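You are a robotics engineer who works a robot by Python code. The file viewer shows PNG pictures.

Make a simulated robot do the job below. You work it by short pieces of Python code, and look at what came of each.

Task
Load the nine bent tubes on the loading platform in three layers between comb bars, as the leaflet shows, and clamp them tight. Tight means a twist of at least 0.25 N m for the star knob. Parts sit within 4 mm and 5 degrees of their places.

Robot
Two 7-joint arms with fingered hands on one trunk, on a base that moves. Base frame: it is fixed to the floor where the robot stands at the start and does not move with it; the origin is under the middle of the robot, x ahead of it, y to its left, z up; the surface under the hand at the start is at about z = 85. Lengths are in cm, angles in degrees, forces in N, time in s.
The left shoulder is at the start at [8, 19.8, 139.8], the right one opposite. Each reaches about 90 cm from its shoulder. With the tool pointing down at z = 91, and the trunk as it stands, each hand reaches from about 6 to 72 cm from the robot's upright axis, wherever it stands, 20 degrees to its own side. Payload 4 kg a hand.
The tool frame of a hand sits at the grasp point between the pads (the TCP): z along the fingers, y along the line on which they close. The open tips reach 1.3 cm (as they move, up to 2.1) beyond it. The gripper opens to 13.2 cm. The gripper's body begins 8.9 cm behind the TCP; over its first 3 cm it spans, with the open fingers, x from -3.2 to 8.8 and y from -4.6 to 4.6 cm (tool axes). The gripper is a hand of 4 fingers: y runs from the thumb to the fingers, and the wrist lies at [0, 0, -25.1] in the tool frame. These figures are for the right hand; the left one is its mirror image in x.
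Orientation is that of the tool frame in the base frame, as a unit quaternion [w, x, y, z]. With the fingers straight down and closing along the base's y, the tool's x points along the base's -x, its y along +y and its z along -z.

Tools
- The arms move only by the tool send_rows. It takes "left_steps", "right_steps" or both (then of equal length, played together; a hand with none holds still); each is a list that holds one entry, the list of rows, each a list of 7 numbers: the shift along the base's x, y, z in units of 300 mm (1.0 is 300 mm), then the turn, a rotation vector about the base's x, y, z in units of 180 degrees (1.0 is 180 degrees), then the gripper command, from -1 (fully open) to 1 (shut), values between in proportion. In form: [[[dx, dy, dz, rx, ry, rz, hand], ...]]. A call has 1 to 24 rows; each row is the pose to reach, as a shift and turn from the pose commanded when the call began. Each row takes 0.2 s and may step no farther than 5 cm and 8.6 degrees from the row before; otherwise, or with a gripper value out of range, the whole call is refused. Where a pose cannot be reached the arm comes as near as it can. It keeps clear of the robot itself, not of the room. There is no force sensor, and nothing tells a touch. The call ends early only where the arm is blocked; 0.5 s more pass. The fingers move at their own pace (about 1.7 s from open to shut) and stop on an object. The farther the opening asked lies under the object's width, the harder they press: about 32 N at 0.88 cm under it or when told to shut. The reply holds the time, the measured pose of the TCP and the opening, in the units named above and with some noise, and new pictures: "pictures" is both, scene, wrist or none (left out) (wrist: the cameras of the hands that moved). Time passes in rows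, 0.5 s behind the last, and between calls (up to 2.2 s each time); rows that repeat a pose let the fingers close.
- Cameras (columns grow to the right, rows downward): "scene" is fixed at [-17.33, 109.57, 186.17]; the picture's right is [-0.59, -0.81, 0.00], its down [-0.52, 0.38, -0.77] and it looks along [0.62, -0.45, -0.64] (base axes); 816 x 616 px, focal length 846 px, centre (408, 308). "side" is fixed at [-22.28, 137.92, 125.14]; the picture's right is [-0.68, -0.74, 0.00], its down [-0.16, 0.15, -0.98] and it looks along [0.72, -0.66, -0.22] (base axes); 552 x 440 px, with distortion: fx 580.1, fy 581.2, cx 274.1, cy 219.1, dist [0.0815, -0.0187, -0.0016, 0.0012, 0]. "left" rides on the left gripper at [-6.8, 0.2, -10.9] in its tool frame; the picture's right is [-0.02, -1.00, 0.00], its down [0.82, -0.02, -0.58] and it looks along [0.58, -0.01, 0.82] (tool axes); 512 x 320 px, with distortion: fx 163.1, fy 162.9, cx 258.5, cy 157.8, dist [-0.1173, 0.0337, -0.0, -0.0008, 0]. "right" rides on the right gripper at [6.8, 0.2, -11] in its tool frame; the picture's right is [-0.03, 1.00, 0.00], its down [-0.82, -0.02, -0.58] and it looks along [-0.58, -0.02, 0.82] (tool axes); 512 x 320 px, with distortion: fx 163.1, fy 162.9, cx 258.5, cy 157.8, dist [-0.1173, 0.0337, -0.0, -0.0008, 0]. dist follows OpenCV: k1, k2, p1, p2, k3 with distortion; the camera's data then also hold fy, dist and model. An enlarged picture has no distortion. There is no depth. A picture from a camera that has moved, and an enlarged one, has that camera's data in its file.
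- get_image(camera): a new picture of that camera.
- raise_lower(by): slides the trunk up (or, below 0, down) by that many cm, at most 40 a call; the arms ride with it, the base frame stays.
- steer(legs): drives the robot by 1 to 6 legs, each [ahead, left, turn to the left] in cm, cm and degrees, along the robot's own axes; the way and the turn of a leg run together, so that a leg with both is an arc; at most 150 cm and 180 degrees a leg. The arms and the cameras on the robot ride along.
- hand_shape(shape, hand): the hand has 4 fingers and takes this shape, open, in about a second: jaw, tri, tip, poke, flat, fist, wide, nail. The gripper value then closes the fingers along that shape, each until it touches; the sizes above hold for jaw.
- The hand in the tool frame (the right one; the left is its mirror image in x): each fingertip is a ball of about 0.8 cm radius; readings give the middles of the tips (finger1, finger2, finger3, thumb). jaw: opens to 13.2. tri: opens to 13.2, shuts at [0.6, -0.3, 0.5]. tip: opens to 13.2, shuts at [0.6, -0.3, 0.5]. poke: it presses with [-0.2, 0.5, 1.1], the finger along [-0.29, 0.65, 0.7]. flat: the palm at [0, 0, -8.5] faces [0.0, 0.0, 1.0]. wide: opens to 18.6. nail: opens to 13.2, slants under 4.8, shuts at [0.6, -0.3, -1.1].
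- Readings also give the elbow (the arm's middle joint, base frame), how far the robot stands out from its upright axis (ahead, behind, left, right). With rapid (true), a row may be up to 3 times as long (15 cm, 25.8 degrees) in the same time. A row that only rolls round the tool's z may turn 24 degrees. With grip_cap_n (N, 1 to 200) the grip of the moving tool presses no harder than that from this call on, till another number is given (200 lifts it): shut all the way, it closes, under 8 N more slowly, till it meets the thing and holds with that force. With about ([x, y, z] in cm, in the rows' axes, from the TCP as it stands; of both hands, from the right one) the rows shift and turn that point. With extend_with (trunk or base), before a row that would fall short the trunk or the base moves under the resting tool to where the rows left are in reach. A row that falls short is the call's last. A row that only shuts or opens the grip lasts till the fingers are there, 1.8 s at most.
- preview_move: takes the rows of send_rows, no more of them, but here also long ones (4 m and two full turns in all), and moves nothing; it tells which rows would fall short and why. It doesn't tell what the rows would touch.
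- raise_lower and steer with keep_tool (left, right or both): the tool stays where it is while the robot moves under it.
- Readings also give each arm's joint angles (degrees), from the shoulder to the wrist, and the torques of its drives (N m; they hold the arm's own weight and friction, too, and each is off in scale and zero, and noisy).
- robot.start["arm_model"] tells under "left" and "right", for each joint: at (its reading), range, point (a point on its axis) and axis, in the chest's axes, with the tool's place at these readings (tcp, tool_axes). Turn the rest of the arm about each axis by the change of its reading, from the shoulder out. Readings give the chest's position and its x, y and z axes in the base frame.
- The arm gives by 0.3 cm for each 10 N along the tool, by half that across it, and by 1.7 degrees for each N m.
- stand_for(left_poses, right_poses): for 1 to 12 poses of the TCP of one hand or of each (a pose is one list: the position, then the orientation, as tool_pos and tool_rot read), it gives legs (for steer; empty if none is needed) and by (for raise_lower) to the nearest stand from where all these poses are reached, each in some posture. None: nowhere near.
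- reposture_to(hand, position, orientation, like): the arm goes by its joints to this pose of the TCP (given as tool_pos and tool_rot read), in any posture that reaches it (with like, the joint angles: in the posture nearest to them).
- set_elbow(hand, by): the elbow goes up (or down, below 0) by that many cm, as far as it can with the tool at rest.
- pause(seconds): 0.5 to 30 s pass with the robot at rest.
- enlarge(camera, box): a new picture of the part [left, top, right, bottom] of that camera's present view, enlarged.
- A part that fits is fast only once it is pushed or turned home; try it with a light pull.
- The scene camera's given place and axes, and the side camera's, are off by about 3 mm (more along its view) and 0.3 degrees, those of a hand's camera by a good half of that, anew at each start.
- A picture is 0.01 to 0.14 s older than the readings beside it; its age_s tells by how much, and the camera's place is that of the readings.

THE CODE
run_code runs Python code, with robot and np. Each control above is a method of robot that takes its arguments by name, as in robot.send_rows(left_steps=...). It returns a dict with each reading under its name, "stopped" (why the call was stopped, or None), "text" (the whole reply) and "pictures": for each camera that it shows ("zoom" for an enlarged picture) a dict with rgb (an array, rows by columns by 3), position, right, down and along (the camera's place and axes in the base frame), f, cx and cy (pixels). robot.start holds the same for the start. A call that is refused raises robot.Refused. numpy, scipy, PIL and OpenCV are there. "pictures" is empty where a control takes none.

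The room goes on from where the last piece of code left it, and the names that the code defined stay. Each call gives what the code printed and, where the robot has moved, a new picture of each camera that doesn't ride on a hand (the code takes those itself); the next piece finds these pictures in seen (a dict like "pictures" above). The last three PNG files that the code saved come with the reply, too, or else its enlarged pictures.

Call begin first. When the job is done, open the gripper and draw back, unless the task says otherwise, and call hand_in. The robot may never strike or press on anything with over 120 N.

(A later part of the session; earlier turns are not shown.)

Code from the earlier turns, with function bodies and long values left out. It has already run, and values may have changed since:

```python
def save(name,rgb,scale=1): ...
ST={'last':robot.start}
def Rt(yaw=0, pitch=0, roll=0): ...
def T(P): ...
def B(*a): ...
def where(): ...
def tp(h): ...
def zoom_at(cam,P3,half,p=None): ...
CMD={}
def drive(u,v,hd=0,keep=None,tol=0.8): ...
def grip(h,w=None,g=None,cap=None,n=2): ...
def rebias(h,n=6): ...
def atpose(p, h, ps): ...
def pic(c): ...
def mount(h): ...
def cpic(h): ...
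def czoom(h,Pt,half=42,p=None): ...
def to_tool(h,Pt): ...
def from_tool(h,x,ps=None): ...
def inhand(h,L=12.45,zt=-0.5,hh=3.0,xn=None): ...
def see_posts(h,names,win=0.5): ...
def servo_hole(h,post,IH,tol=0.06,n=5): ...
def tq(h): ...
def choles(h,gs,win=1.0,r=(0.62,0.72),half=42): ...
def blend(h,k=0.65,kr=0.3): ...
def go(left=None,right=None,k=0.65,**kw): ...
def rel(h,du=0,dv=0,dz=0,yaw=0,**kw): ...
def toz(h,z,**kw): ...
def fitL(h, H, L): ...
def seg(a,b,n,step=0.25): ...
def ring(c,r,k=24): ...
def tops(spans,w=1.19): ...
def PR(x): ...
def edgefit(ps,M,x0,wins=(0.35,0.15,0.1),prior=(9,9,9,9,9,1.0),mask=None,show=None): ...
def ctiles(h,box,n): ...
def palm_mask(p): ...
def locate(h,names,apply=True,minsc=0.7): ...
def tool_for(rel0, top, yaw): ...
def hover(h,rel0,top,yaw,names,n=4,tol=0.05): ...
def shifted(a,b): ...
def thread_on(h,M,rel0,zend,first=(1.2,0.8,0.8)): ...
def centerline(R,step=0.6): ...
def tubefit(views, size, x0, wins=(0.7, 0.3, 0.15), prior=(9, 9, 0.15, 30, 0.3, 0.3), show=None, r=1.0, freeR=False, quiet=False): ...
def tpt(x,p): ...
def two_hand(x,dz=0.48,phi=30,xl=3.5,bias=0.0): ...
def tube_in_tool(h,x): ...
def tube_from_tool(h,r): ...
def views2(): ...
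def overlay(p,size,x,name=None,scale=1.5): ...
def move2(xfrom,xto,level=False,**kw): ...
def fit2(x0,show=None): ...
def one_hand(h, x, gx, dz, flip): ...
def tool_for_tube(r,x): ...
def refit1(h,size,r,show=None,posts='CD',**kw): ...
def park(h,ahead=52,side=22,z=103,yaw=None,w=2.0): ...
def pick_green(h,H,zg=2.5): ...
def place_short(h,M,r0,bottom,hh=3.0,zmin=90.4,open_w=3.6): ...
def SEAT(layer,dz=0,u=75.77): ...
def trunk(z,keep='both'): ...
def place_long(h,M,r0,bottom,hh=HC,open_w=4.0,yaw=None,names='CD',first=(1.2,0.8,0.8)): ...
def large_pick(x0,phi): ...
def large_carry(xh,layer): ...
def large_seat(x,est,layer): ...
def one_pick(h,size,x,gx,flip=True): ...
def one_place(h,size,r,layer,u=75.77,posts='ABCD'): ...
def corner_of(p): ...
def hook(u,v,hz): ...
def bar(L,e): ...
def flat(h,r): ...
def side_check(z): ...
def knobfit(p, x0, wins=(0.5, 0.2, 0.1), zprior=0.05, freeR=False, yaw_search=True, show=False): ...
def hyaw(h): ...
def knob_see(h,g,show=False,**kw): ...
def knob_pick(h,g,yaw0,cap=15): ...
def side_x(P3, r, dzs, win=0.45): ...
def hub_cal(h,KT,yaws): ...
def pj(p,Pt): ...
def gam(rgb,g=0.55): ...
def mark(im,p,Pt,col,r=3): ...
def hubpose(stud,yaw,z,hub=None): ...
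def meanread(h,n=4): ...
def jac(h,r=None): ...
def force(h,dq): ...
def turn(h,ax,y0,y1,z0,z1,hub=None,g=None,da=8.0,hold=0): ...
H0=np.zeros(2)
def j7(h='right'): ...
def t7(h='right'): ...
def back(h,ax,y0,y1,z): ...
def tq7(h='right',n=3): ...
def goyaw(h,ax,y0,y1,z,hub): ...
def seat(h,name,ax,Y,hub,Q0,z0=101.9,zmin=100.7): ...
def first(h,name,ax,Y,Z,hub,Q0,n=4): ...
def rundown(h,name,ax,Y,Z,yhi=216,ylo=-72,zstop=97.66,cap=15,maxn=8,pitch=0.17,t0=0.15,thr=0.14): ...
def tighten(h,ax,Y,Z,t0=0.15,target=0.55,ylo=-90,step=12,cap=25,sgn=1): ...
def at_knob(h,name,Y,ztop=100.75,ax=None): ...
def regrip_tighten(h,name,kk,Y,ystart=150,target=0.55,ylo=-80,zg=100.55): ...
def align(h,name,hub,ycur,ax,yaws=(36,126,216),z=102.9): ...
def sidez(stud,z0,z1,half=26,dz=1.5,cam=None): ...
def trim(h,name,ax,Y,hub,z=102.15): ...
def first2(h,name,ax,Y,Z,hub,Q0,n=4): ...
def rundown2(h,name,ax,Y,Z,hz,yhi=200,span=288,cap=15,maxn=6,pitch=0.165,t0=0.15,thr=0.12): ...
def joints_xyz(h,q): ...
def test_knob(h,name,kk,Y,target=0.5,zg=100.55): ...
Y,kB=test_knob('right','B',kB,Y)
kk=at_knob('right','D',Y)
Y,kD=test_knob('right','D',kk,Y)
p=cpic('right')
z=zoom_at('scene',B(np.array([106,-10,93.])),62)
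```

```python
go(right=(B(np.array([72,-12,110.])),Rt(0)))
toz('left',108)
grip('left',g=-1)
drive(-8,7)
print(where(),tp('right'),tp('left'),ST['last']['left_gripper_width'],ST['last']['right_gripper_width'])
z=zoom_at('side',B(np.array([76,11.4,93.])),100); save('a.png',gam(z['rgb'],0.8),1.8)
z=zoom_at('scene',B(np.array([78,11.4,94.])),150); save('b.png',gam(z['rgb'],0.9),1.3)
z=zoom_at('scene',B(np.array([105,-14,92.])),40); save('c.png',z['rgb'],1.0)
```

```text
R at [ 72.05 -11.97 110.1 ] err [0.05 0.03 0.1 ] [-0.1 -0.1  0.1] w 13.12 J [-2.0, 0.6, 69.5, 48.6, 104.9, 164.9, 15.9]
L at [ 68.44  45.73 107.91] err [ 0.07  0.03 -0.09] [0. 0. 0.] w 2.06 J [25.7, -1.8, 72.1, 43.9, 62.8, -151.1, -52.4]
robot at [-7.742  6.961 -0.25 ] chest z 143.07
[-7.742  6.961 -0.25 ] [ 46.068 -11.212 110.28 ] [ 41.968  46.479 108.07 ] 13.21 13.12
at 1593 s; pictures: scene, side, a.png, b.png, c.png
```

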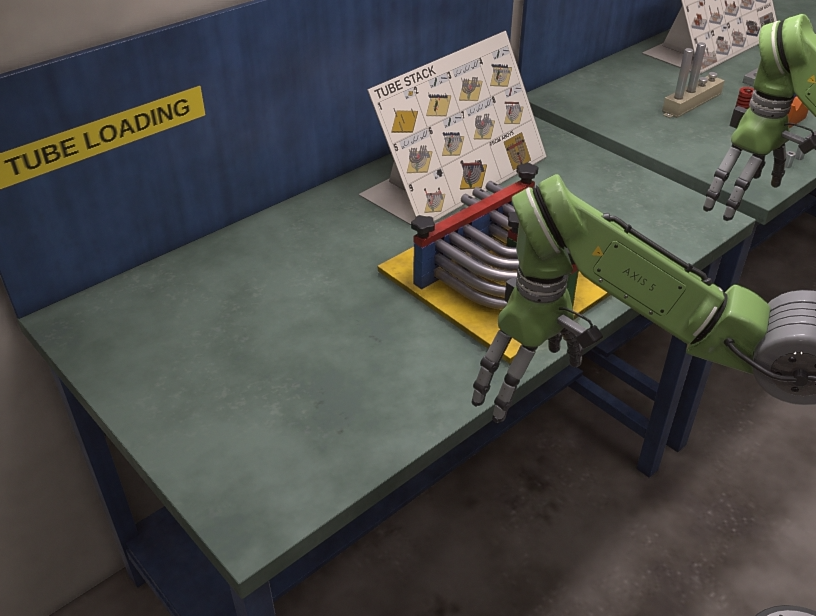

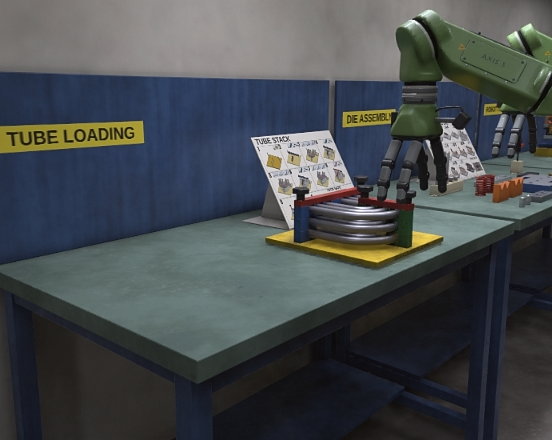

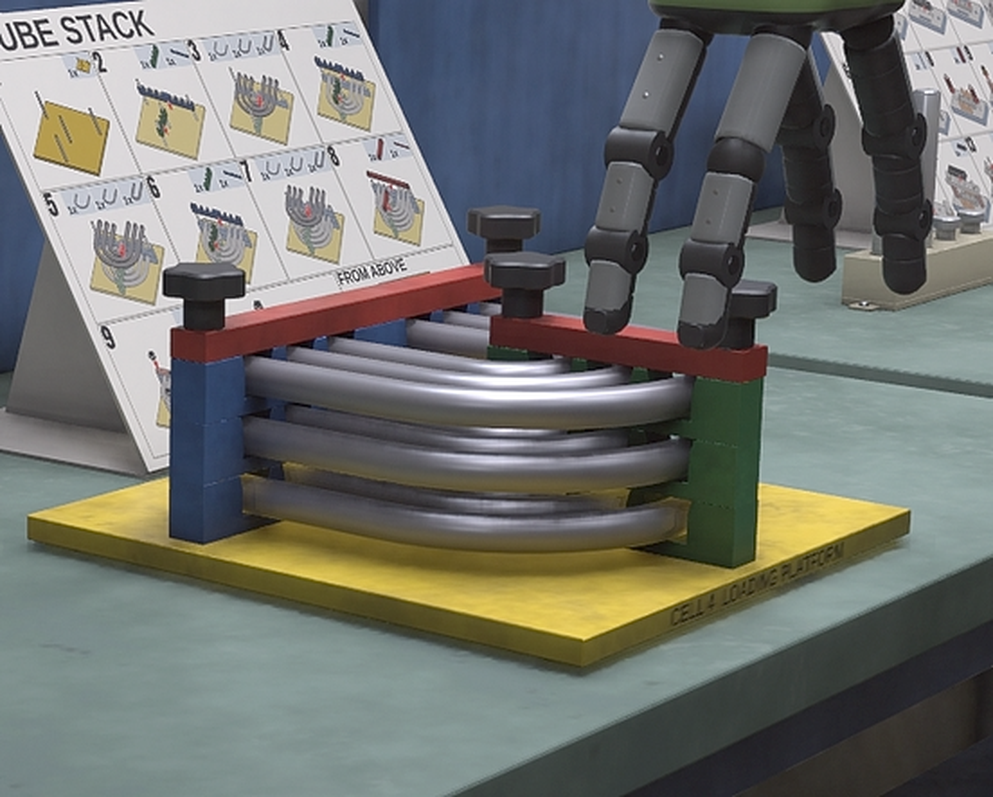

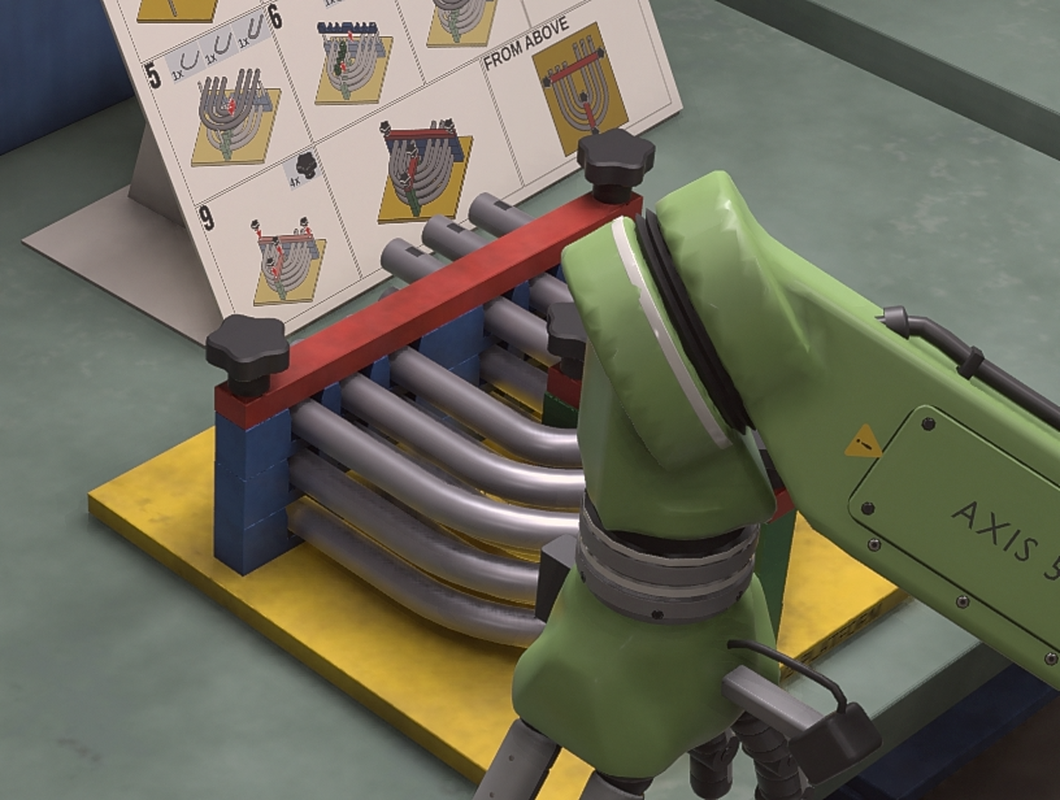

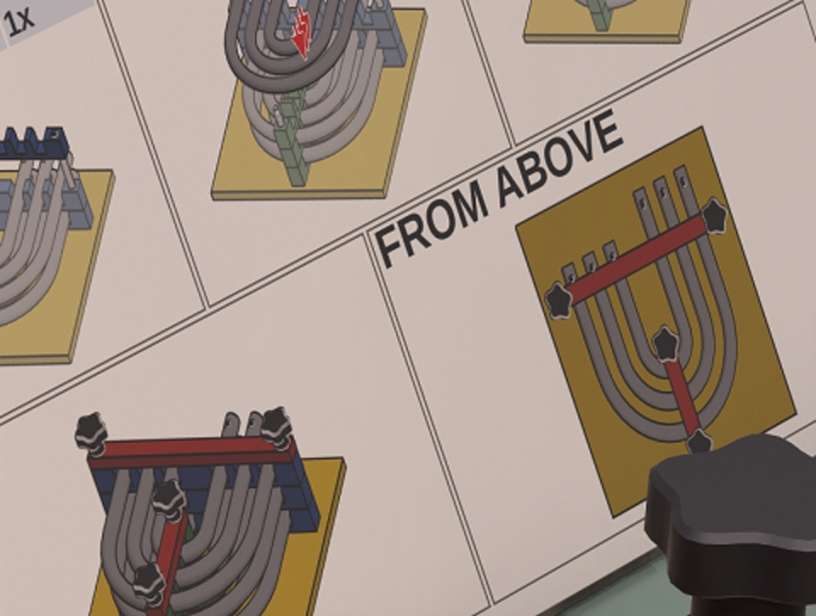

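Request:
hand_in()

```text
Handed in.
```

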